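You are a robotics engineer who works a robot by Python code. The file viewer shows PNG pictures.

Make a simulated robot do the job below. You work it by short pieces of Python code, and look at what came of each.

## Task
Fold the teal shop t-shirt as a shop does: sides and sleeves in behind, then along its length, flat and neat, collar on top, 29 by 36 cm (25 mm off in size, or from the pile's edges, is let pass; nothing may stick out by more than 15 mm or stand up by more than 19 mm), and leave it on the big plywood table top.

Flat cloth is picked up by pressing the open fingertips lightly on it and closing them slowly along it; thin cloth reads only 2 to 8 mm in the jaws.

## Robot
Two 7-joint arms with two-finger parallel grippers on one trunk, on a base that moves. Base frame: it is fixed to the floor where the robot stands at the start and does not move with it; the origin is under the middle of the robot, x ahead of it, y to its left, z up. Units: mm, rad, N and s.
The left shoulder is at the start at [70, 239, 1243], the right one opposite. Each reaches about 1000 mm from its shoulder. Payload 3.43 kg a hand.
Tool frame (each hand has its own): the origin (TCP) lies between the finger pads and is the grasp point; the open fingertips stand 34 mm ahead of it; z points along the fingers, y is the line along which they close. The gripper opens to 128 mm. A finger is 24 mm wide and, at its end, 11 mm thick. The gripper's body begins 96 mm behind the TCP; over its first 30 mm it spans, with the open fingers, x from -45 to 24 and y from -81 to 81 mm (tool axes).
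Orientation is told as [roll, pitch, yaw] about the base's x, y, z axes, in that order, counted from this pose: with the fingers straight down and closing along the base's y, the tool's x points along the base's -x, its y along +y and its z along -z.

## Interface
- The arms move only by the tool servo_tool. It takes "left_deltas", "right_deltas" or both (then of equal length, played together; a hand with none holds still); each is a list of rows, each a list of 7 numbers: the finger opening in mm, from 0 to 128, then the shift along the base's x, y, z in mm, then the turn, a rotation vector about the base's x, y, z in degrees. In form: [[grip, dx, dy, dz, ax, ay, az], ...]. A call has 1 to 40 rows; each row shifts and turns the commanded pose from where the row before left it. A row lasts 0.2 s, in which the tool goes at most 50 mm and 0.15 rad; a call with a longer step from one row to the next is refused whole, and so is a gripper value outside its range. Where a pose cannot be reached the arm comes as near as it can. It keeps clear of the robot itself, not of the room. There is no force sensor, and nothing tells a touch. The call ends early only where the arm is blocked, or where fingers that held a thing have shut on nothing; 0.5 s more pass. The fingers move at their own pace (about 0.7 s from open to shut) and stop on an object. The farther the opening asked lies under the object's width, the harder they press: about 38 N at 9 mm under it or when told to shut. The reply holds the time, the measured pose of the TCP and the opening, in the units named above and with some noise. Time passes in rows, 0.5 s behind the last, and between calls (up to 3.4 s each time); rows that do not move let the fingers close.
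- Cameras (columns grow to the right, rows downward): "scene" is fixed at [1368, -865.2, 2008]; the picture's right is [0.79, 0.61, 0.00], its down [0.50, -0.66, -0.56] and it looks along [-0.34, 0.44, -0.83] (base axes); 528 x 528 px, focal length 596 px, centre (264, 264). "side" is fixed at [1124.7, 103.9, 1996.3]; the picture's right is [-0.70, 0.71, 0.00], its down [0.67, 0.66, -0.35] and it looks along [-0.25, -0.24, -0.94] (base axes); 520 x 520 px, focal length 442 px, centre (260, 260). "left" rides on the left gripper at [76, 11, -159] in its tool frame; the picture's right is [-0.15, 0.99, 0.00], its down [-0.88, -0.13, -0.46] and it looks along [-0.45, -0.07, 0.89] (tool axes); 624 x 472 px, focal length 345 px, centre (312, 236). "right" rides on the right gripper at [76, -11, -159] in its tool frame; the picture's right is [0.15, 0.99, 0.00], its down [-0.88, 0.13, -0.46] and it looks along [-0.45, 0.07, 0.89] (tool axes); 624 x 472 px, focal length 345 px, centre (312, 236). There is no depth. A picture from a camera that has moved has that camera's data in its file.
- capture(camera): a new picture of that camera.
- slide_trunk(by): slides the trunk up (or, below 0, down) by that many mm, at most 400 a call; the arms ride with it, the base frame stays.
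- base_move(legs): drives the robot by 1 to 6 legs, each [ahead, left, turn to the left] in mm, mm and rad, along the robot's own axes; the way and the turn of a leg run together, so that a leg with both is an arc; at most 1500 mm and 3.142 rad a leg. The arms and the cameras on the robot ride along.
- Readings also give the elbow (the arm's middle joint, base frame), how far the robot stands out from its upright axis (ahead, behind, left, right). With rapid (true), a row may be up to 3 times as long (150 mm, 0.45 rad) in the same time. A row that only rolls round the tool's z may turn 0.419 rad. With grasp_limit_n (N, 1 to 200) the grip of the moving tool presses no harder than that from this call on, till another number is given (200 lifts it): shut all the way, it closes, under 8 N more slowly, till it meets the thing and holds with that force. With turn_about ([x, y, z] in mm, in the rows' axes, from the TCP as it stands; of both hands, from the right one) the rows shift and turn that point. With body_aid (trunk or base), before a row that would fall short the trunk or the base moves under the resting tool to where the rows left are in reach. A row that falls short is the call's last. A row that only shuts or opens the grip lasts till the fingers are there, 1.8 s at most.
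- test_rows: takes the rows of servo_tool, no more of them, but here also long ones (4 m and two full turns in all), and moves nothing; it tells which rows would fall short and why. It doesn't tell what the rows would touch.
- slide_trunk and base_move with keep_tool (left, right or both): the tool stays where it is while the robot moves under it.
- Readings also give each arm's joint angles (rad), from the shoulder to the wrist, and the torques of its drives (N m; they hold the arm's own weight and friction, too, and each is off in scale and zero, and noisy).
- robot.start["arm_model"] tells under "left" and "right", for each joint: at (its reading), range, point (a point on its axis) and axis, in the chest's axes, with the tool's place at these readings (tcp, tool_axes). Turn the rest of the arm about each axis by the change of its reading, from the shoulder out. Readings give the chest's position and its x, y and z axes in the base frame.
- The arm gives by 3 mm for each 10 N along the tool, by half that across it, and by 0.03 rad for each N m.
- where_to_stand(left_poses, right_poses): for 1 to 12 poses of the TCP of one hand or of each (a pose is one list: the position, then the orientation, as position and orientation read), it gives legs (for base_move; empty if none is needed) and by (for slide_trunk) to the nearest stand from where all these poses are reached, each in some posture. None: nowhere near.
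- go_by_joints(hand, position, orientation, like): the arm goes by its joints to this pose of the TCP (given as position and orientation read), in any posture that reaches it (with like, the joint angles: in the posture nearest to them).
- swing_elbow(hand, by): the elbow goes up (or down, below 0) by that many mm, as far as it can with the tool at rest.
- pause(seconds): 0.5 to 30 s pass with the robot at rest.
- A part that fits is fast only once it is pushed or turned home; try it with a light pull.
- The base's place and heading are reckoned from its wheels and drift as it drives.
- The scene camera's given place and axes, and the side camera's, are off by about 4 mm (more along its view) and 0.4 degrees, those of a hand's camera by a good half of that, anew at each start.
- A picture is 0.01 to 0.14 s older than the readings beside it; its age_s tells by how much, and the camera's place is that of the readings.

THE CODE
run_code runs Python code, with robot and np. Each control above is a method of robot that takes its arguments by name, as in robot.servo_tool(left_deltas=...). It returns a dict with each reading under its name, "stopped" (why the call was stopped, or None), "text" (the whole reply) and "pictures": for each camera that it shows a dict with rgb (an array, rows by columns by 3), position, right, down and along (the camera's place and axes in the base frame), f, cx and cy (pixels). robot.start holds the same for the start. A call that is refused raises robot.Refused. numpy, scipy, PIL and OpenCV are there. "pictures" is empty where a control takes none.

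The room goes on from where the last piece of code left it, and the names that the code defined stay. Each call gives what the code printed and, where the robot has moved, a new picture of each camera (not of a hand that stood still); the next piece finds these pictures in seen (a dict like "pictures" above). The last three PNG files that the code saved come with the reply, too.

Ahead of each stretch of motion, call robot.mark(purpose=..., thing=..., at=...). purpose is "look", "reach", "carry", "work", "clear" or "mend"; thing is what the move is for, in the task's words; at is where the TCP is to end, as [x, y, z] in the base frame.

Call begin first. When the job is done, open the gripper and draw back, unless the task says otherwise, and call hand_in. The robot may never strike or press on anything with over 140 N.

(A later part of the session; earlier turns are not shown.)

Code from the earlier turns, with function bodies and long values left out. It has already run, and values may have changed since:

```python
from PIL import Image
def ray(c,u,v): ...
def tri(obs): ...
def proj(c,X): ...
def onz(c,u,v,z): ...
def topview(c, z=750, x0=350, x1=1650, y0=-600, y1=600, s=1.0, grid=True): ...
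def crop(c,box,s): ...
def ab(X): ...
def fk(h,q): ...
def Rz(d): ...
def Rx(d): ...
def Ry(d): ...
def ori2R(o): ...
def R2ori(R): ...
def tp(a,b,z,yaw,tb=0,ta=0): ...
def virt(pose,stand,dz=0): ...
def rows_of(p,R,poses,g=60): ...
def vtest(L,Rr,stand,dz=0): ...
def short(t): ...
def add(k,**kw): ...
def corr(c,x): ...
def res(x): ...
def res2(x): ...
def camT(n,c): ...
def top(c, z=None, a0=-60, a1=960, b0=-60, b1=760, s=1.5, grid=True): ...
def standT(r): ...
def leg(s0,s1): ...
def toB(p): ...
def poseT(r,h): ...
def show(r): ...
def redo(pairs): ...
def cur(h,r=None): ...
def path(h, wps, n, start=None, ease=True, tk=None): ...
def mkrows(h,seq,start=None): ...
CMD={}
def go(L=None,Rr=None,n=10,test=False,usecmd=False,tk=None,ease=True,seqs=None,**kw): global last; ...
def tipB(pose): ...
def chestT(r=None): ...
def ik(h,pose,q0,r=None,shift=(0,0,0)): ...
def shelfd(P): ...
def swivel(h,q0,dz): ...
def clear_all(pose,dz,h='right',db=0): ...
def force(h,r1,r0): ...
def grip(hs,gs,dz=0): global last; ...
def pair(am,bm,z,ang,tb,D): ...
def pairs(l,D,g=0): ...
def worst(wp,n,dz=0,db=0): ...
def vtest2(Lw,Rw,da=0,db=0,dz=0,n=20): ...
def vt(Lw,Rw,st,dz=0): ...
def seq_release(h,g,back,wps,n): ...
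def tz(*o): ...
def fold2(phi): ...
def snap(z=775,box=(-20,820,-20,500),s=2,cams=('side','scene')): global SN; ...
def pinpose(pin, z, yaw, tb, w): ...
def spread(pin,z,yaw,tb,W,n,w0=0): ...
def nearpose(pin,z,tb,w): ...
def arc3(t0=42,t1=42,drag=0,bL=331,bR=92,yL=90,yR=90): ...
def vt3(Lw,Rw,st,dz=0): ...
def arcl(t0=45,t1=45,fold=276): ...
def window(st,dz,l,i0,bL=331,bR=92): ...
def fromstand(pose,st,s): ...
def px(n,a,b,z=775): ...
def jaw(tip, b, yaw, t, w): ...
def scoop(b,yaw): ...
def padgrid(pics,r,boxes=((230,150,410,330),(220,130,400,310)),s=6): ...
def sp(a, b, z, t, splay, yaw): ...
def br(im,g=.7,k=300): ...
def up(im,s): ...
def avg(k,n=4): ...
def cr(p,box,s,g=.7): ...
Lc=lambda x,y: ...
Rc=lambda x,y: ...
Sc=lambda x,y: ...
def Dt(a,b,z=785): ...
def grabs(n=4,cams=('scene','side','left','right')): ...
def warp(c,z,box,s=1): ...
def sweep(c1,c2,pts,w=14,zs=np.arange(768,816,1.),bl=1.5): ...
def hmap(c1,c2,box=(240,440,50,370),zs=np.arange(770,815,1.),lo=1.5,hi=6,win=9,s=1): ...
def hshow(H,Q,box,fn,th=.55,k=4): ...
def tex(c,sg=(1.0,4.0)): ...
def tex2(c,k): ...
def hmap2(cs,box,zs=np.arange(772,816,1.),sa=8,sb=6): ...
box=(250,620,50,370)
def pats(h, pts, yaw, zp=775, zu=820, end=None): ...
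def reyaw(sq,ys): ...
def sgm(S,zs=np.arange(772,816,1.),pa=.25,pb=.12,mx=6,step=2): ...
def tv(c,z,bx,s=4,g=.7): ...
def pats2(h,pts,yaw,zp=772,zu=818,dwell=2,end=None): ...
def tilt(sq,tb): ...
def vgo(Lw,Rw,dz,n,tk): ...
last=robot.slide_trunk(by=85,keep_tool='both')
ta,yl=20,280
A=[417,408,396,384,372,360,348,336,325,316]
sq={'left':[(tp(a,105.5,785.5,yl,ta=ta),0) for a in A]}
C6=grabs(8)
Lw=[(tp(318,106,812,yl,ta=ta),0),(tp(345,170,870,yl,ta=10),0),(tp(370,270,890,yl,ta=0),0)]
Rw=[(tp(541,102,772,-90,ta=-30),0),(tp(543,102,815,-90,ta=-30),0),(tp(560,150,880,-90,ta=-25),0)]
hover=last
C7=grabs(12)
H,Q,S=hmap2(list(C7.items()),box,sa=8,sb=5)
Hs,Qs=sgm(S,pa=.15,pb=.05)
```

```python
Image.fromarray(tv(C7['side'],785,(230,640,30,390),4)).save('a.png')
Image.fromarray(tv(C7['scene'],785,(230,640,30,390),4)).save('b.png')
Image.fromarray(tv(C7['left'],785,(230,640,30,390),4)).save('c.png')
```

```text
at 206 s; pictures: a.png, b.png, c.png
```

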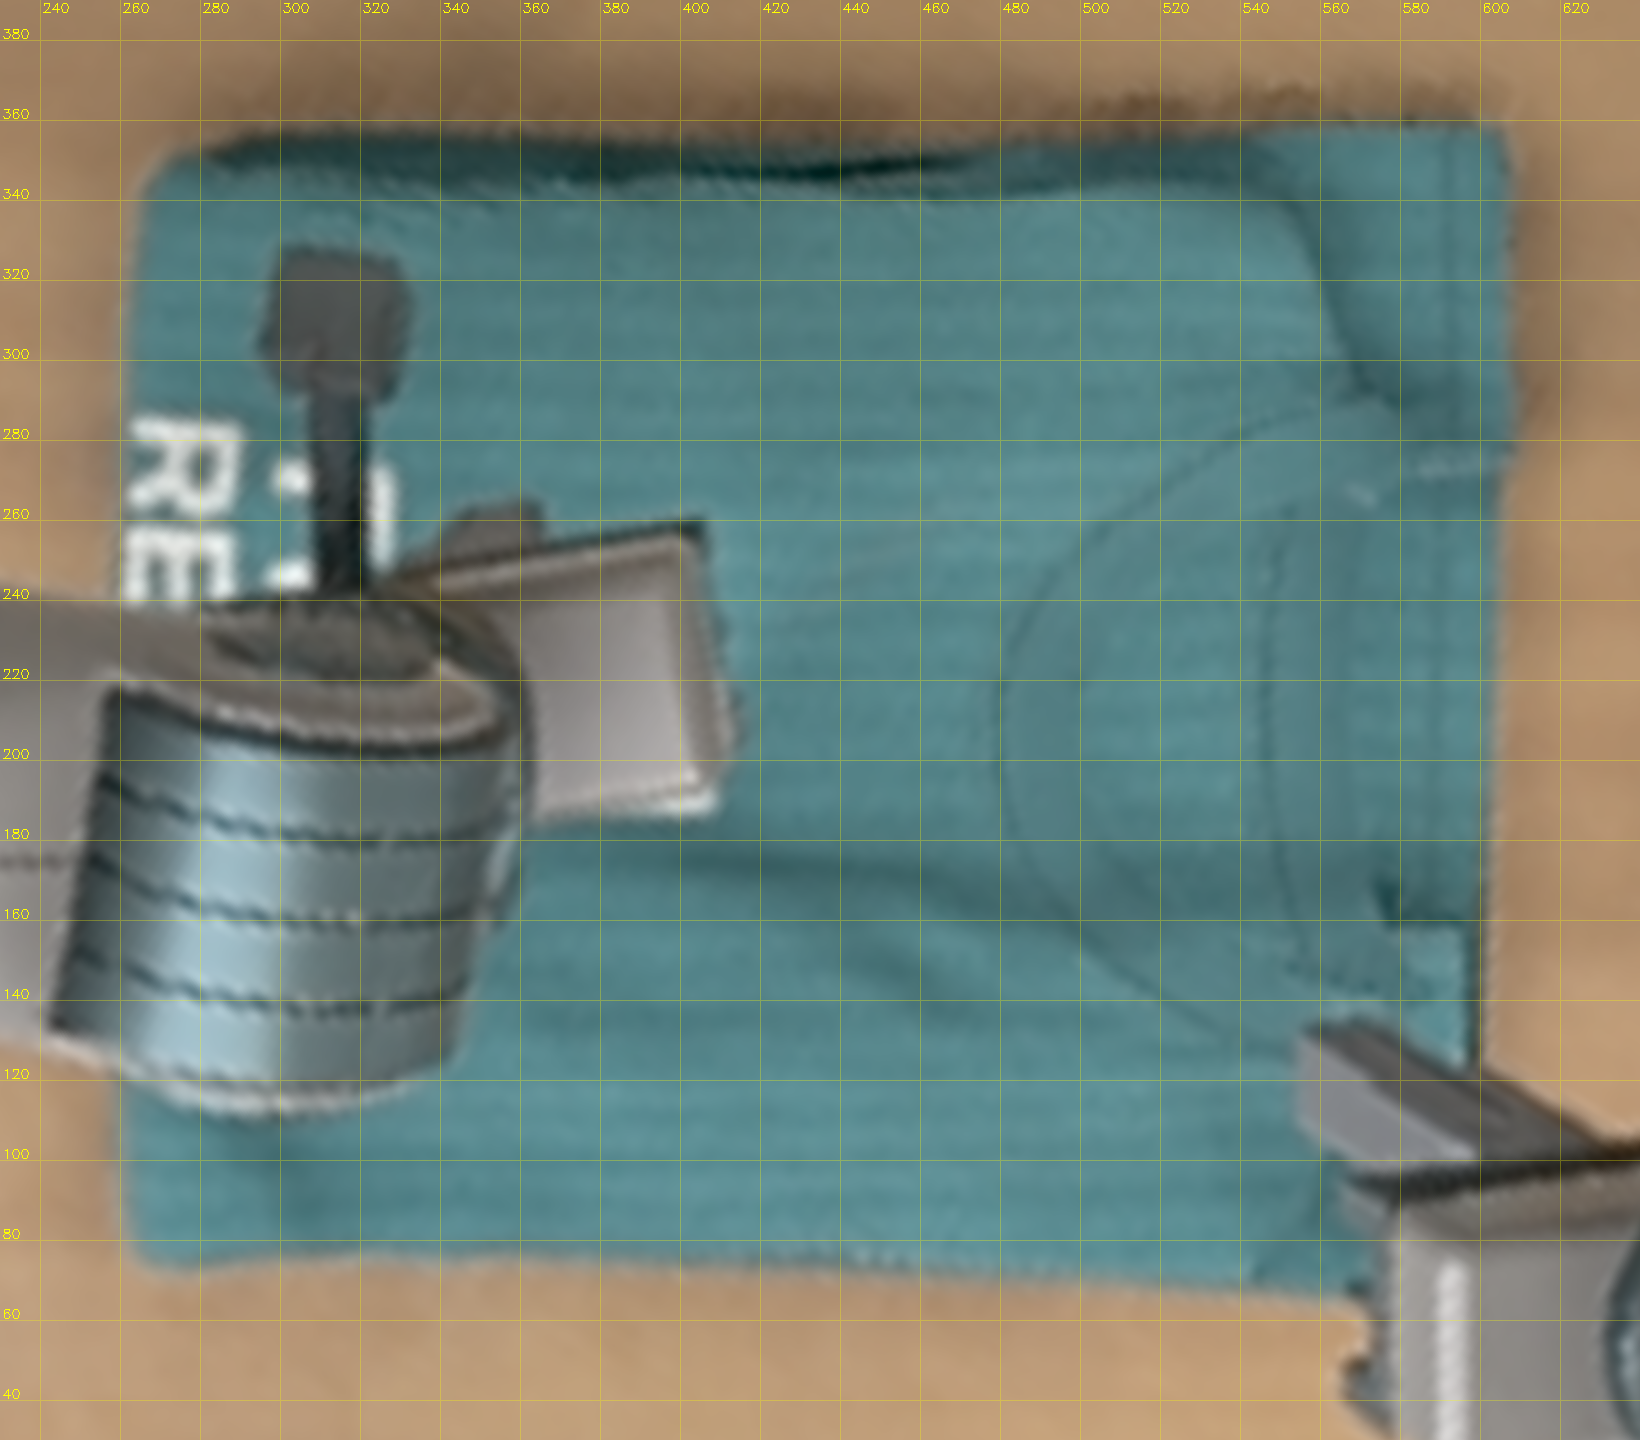

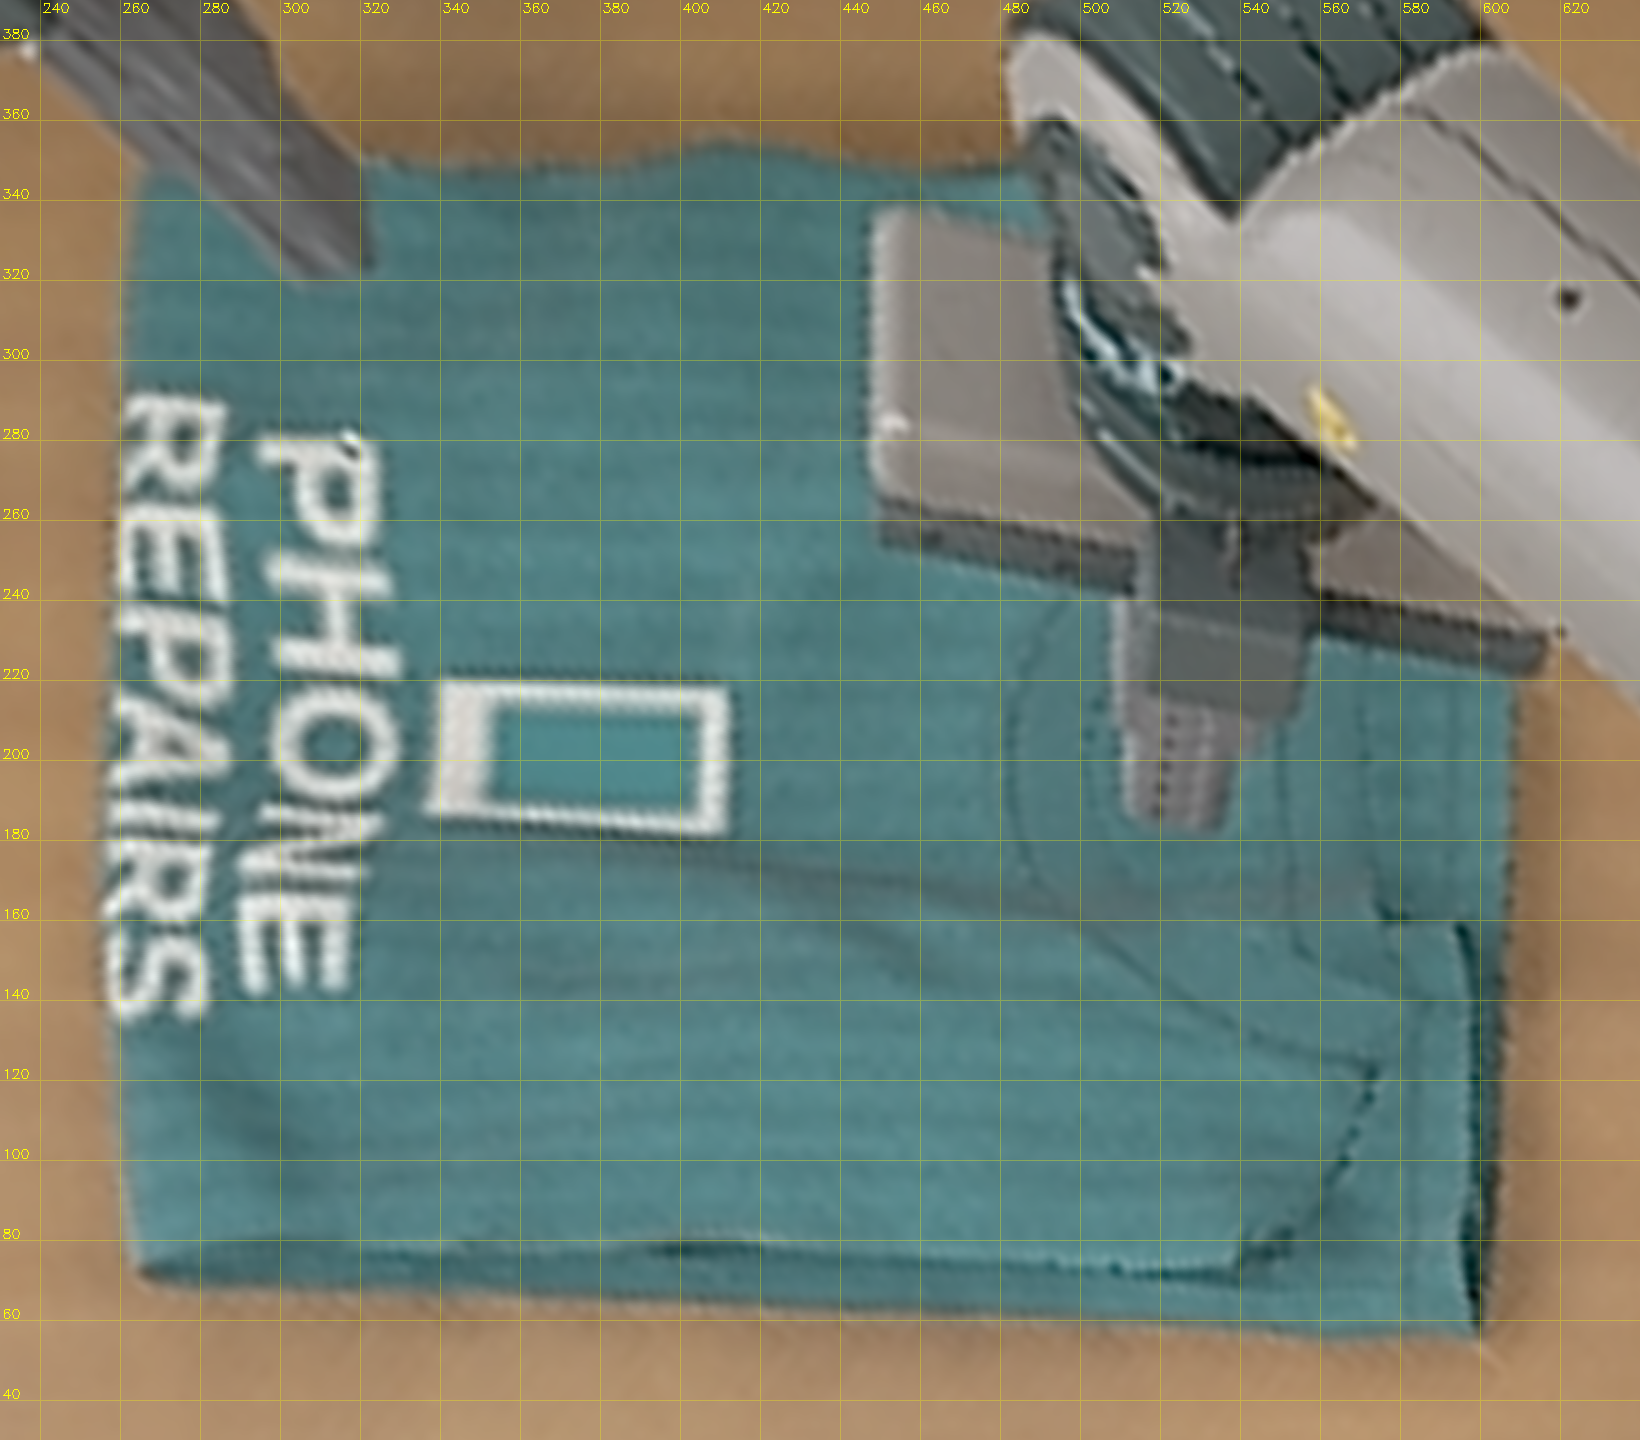

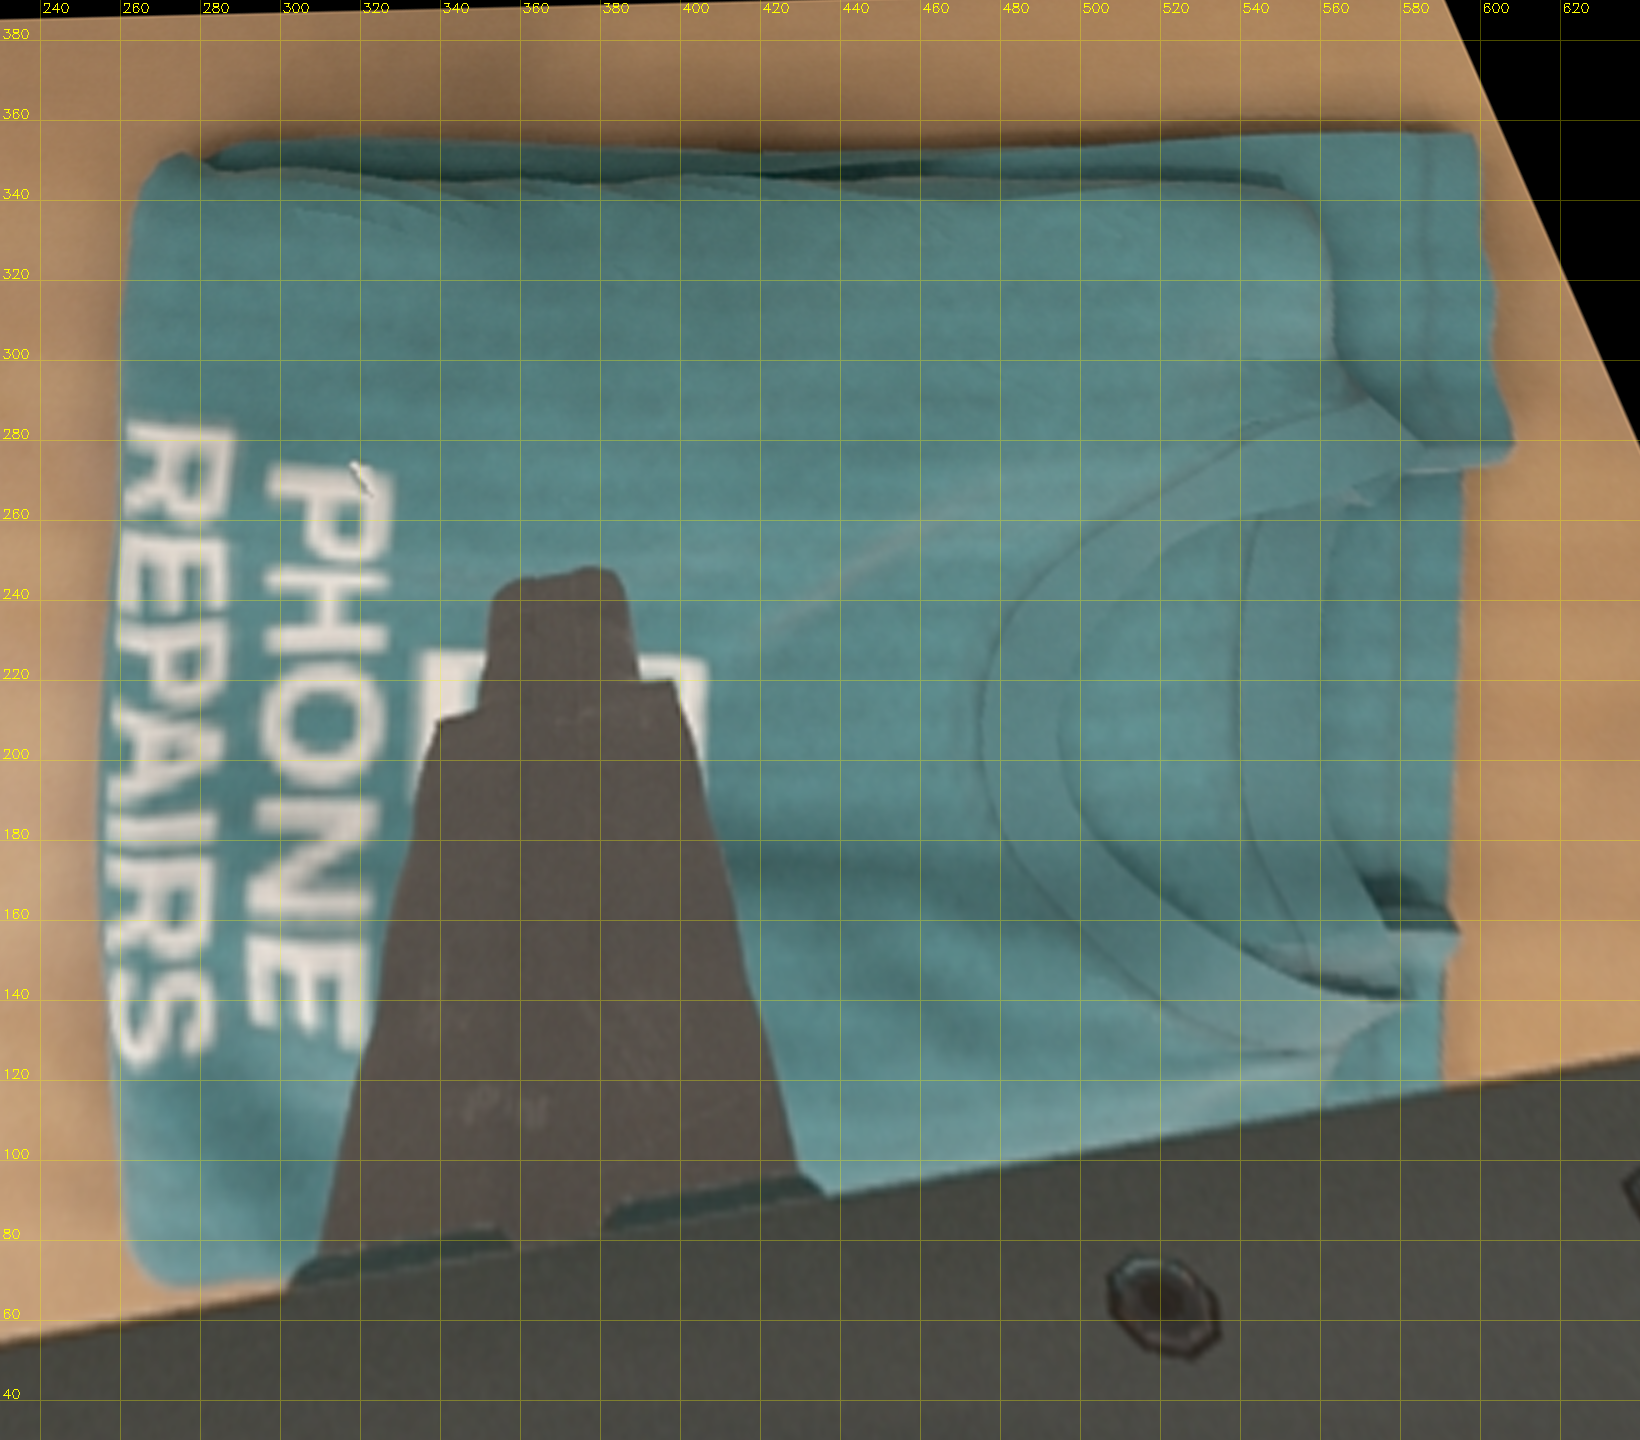

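```python
for yl2 in(355,345):
    Lw=[(tp(310,305,870,325),39),(tp(280,311,830,yl2),39),(tp(277,311,783,yl2),39),(tp(297,311,783,yl2),39),(tp(285,311,815,yl2),39),(tp(283,311,773,yl2),39)]
    Rw=[(tp(400,115,880,-45,ta=-12),39),(tp(283,111,832,0),39),(tp(277,111,783,0),39),(tp(297,111,783,0),39),(tp(285,111,815,0),39),(tp(283,111,773,0),39)]
    go(Lw,Rw,n=36,tk=[0,4,8,9,10,11,12],test=True,usecmd=True)
```

```text
test [(np.float64(22.5), np.float64(4.1)), (np.float64(23.5), np.float64(4.2))] every row is in reach
test [(np.float64(22.5), np.float64(4.1)), (np.float64(23.5), np.float64(4.2))] every row is in reach
at 206 s; pictures: scene, side
```

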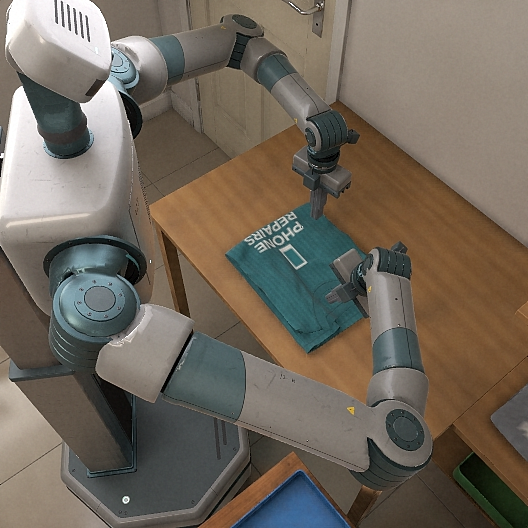

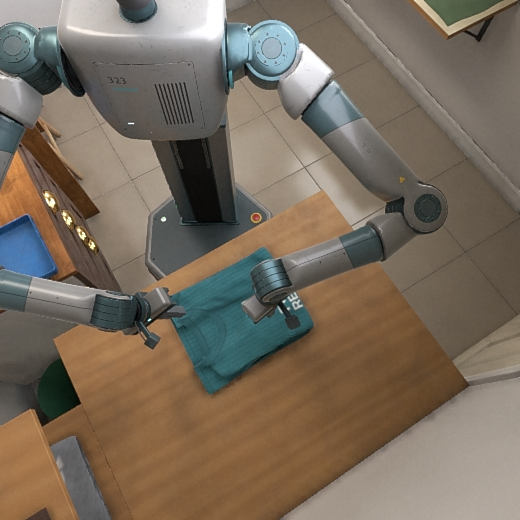

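```python
yl2=355
Lw=[(tp(310,308,872,325),39),(tp(280,313,830,yl2),39),(tp(278,313,805,yl2),39)]
Rw=[(tp(400,115,876,-45,ta=-12),39),(tp(283,109,834,0),39),(tp(276,109,805,0),39)]
robot.mark(purpose='mend',thing='teal t-shirt: roll the fold so the collar meets the hem',at=toB([292,313,817]))
sq={h:path(h,w,17,CMD[h],True,[0,4,8,9]) for h,w in(('left',Lw),('right',Rw))}
for da,z in[(0,795),(0,787),(0,783),(1,782.5),(4,782.5),(8,782.5),(12,782.5),(14,782.5)]:
    sq['left'].append((tp(278+da,313,z,yl2),39));sq['right'].append((tp(276+da,109,z,0),39))
go(seqs=sq,usecmd=True,test=True)
go(seqs=sq,usecmd=True)
C8=grabs(8)
Image.fromarray(tv(C8['side'],785,(230,640,30,390),4)).save('a.png')
Image.fromarray(tv(C8['scene'],785,(230,640,30,390),4)).save('b.png')
```

```text
test [(np.float64(13.5), np.float64(7.2)), (np.float64(29.1), np.float64(7.5))] every row is in reach
[(np.float64(13.5), np.float64(7.2)), (np.float64(29.1), np.float64(7.5))]
t 211.6 stopped None stand [ 325.2 -272.4   59.5] chest z 1317.7
left tip [291.8 313.7 782.4] z [-0.002  0.004 -1.   ] gap 38.9 elbow [ -33.  248. 1126.] q [0.759, 0.948, -1.232, 1.923, -2.122, 1.41, 2.955] tau [16.49, 7.27, 6.94, 0.83, -0.18, -0.29, -0.3]
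right tip [289.1 108.7 783.6] z [-0.002  0.005 -1.   ] gap 39.4 elbow [ 614.   57. 1142.] q [1.147, -0.298, -1.967, 1.625, -2.009, 1.349, -0.045] tau [18.89, -5.52, 8.74, 3.05, -0.36, 0.31, 0.13]
at 212 s; pictures: scene, right, left, side, a.png, b.png
```

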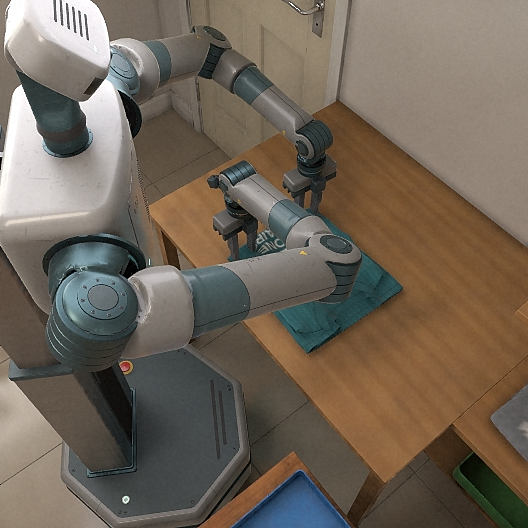

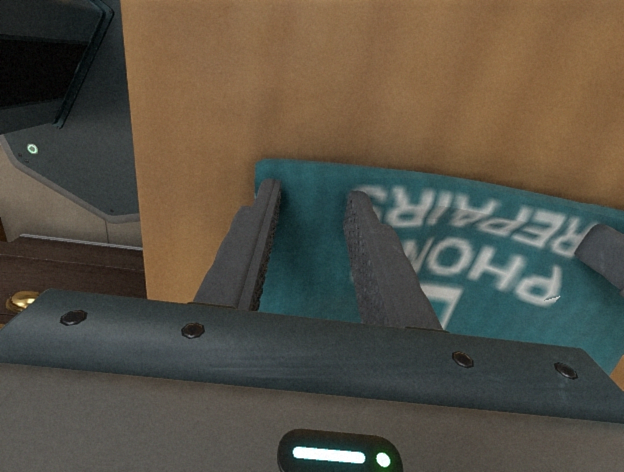

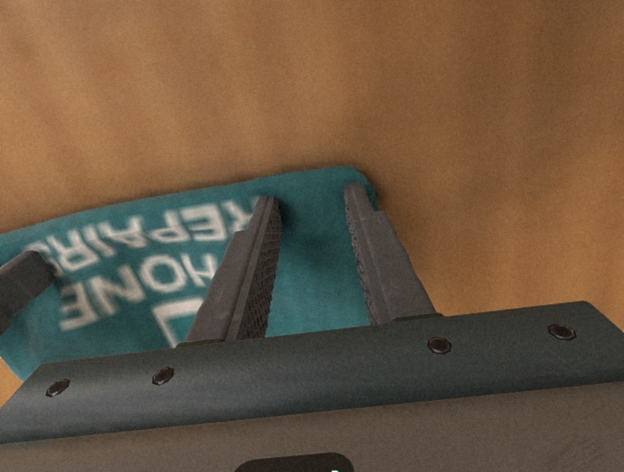

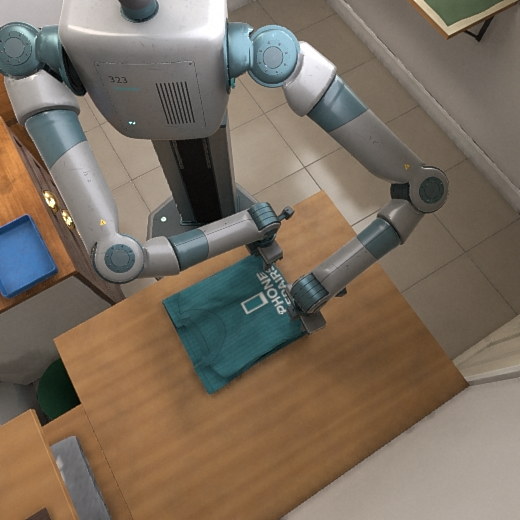

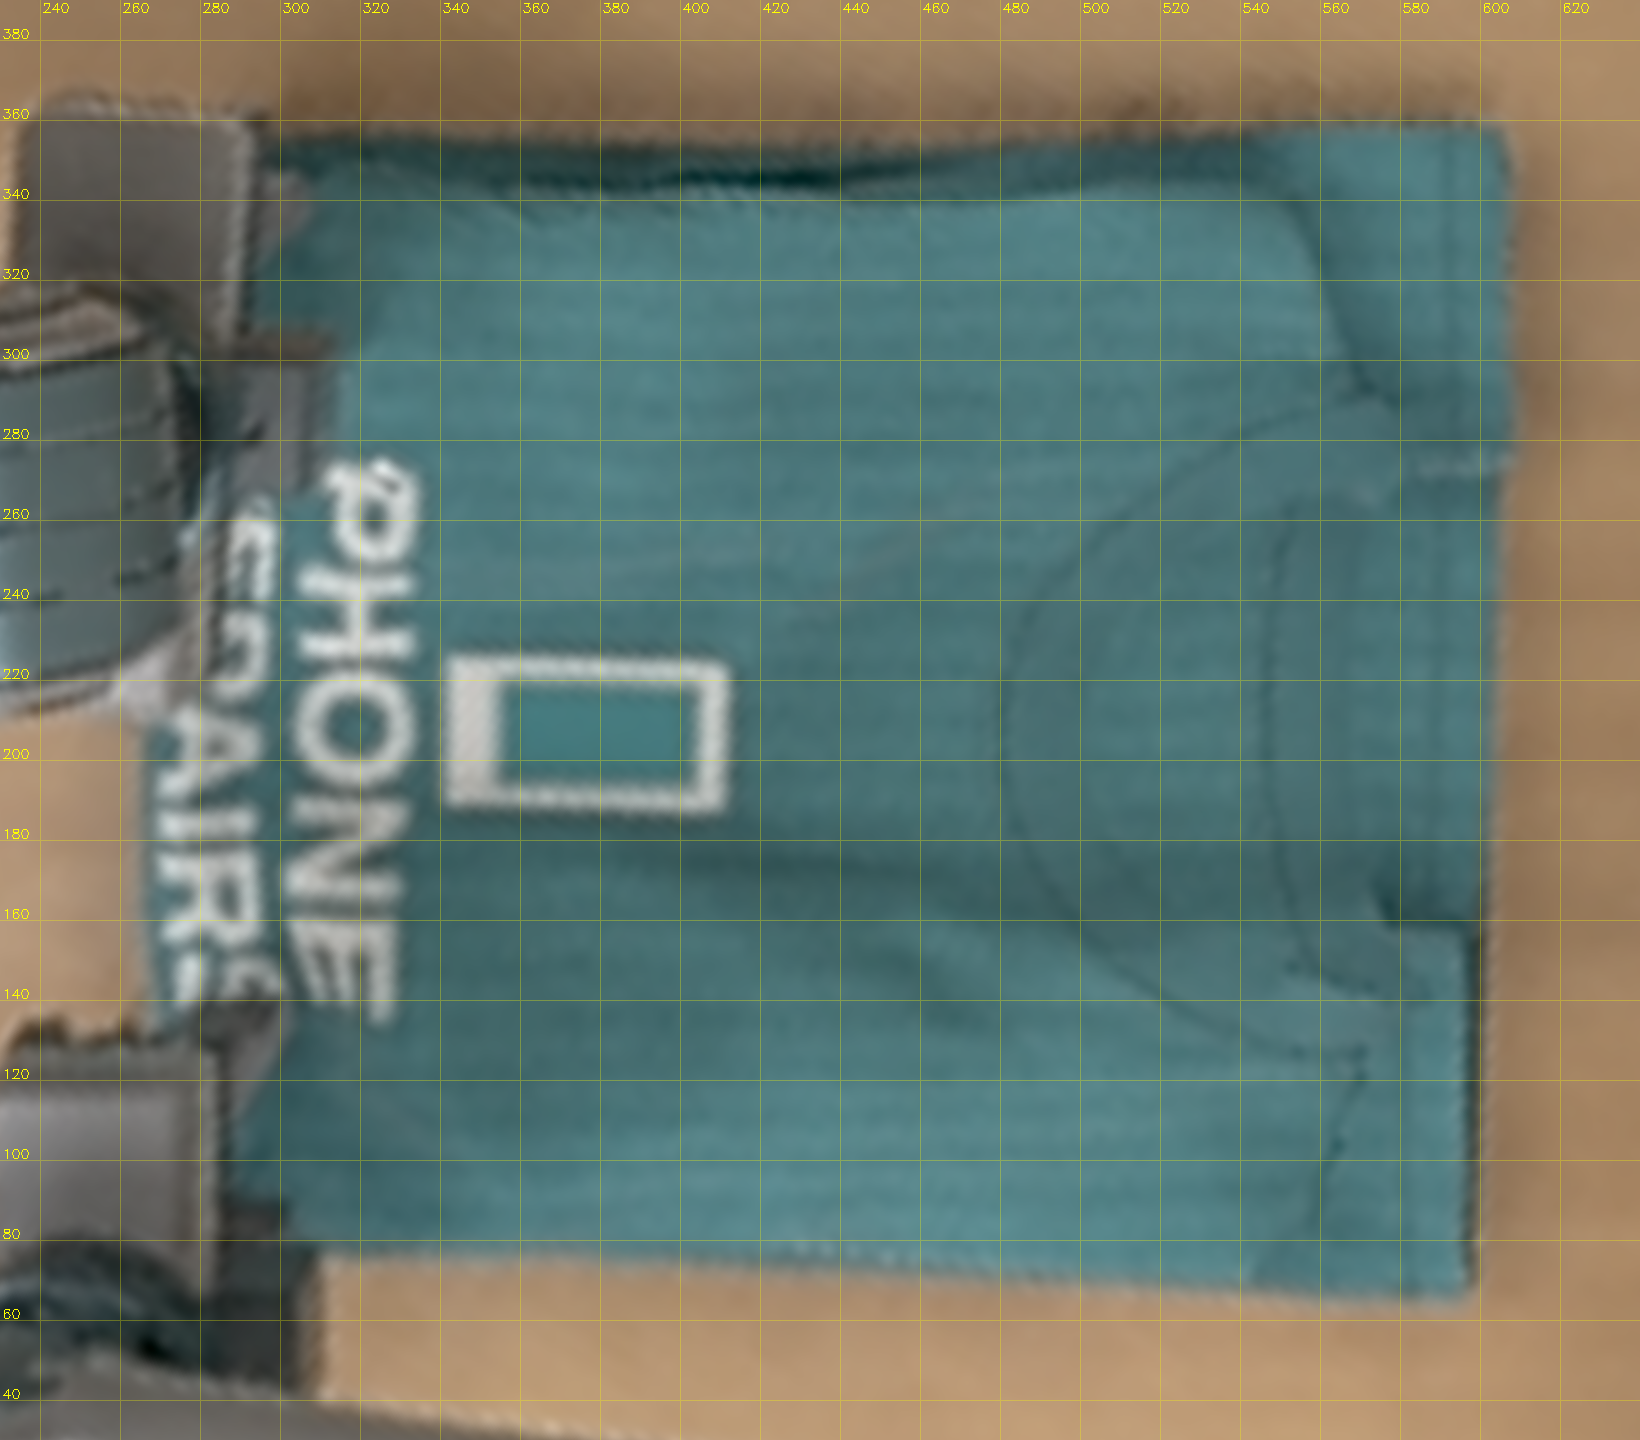

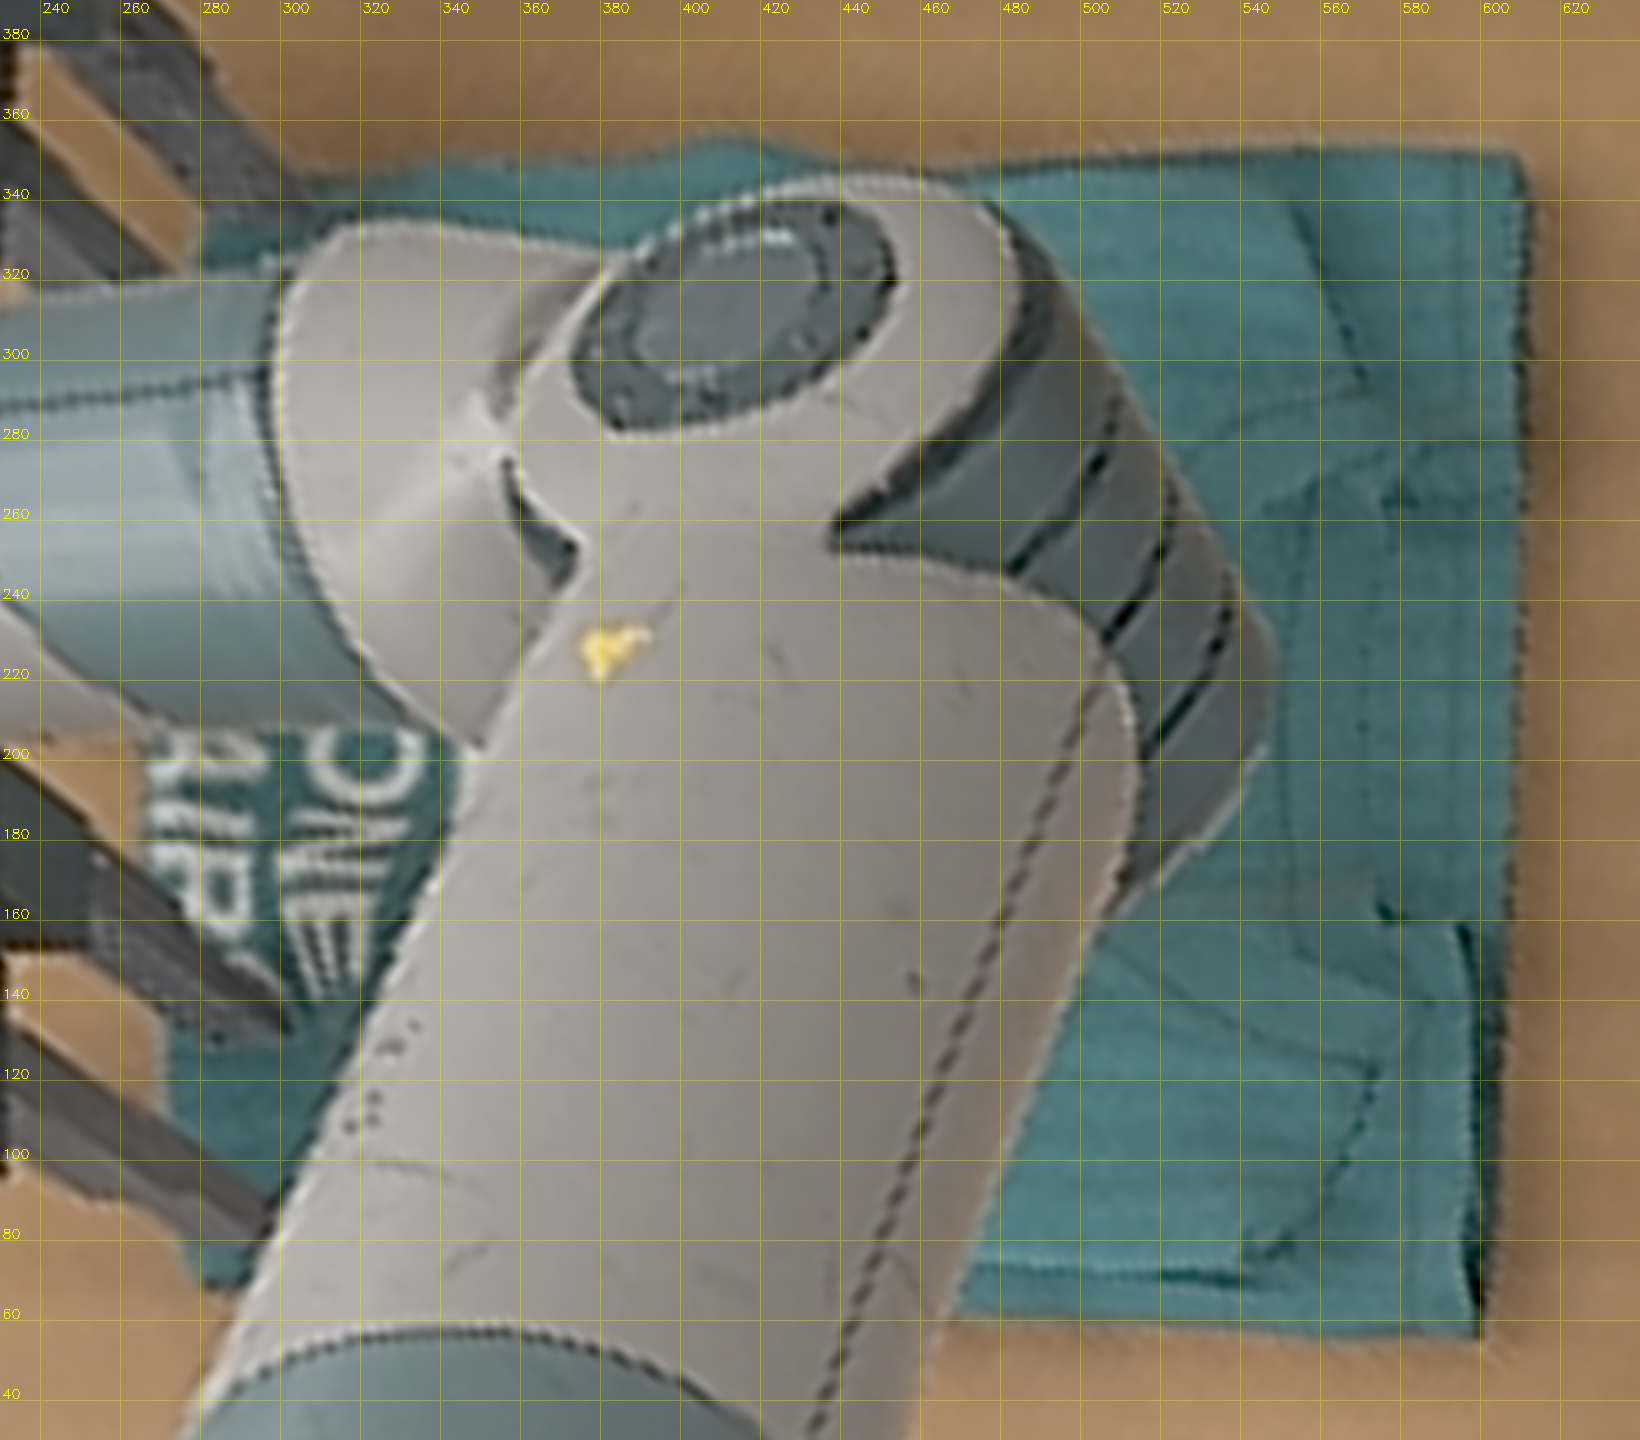

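```python
sq={'left':[],'right':[]}
for da,z in[(12,782),(8,782),(3,782),(0,782),(-1,782),(-1,792)]:
    sq['left'].append((tp(278+da,313,z,yl2),39));sq['right'].append((tp(276+da,109,z,0),39))
Lw=[(tp(280,313,815,yl2),39),(tp(400,313,838,345),39),(tp(505,313,822,338),39),(tp(512,313,808,338),39)]
Rw=[(tp(278,109,815,0),39),(tp(400,109,838,0),39),(tp(505,109,822,0),39),(tp(512,109,808,0),39)]
for h,w in(('left',Lw),('right',Rw)): sq[h]+=path(h,w,12,sq[h][-1][0],True,[0,1,3.3,5.4,6])
go(seqs=sq,usecmd=True,test=True)
robot.mark(purpose='mend',thing='teal t-shirt: bring the collar level with the hem',at=toB([512,313,842]))
go(seqs=sq,usecmd=True)
hover=last
C9=grabs(10)
Image.fromarray(tv(C9['side'],785,(230,640,30,390),4)).save('a.png')
Image.fromarray(tv(C9['scene'],785,(230,640,30,390),4)).save('b.png')
```

```text
test [(np.float64(44.4), np.float64(2.9)), (np.float64(45.1), np.float64(0.0))] every row is in reach
[(np.float64(44.4), np.float64(2.9)), (np.float64(45.1), np.float64(0.0))]
t 215.8 stopped None stand [ 325.2 -272.4   59.5] chest z 1316.7
left tip [512.2 313.3 808.1] z [ 0.004  0.001 -1.   ] gap 38.9 elbow [ 173.  283. 1103.] q [0.974, 0.482, -1.3, 1.597, -2.098, 1.548, 2.765] tau [24.11, 1.25, 7.66, 1.46, -0.18, -0.14, -0.23]
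right tip [512.1 108.7 808.9] z [-0.002  0.007 -1.   ] gap 39.4 elbow [ 812.   -5. 1188.] q [1.293, 0.183, -1.946, 1.923, -2.0, 1.285, -0.243] tau [21.89, -0.1, 8.65, 2.87, -0.52, 0.01, 0.04]
at 216 s; pictures: scene, right, left, side, a.png, b.png
```

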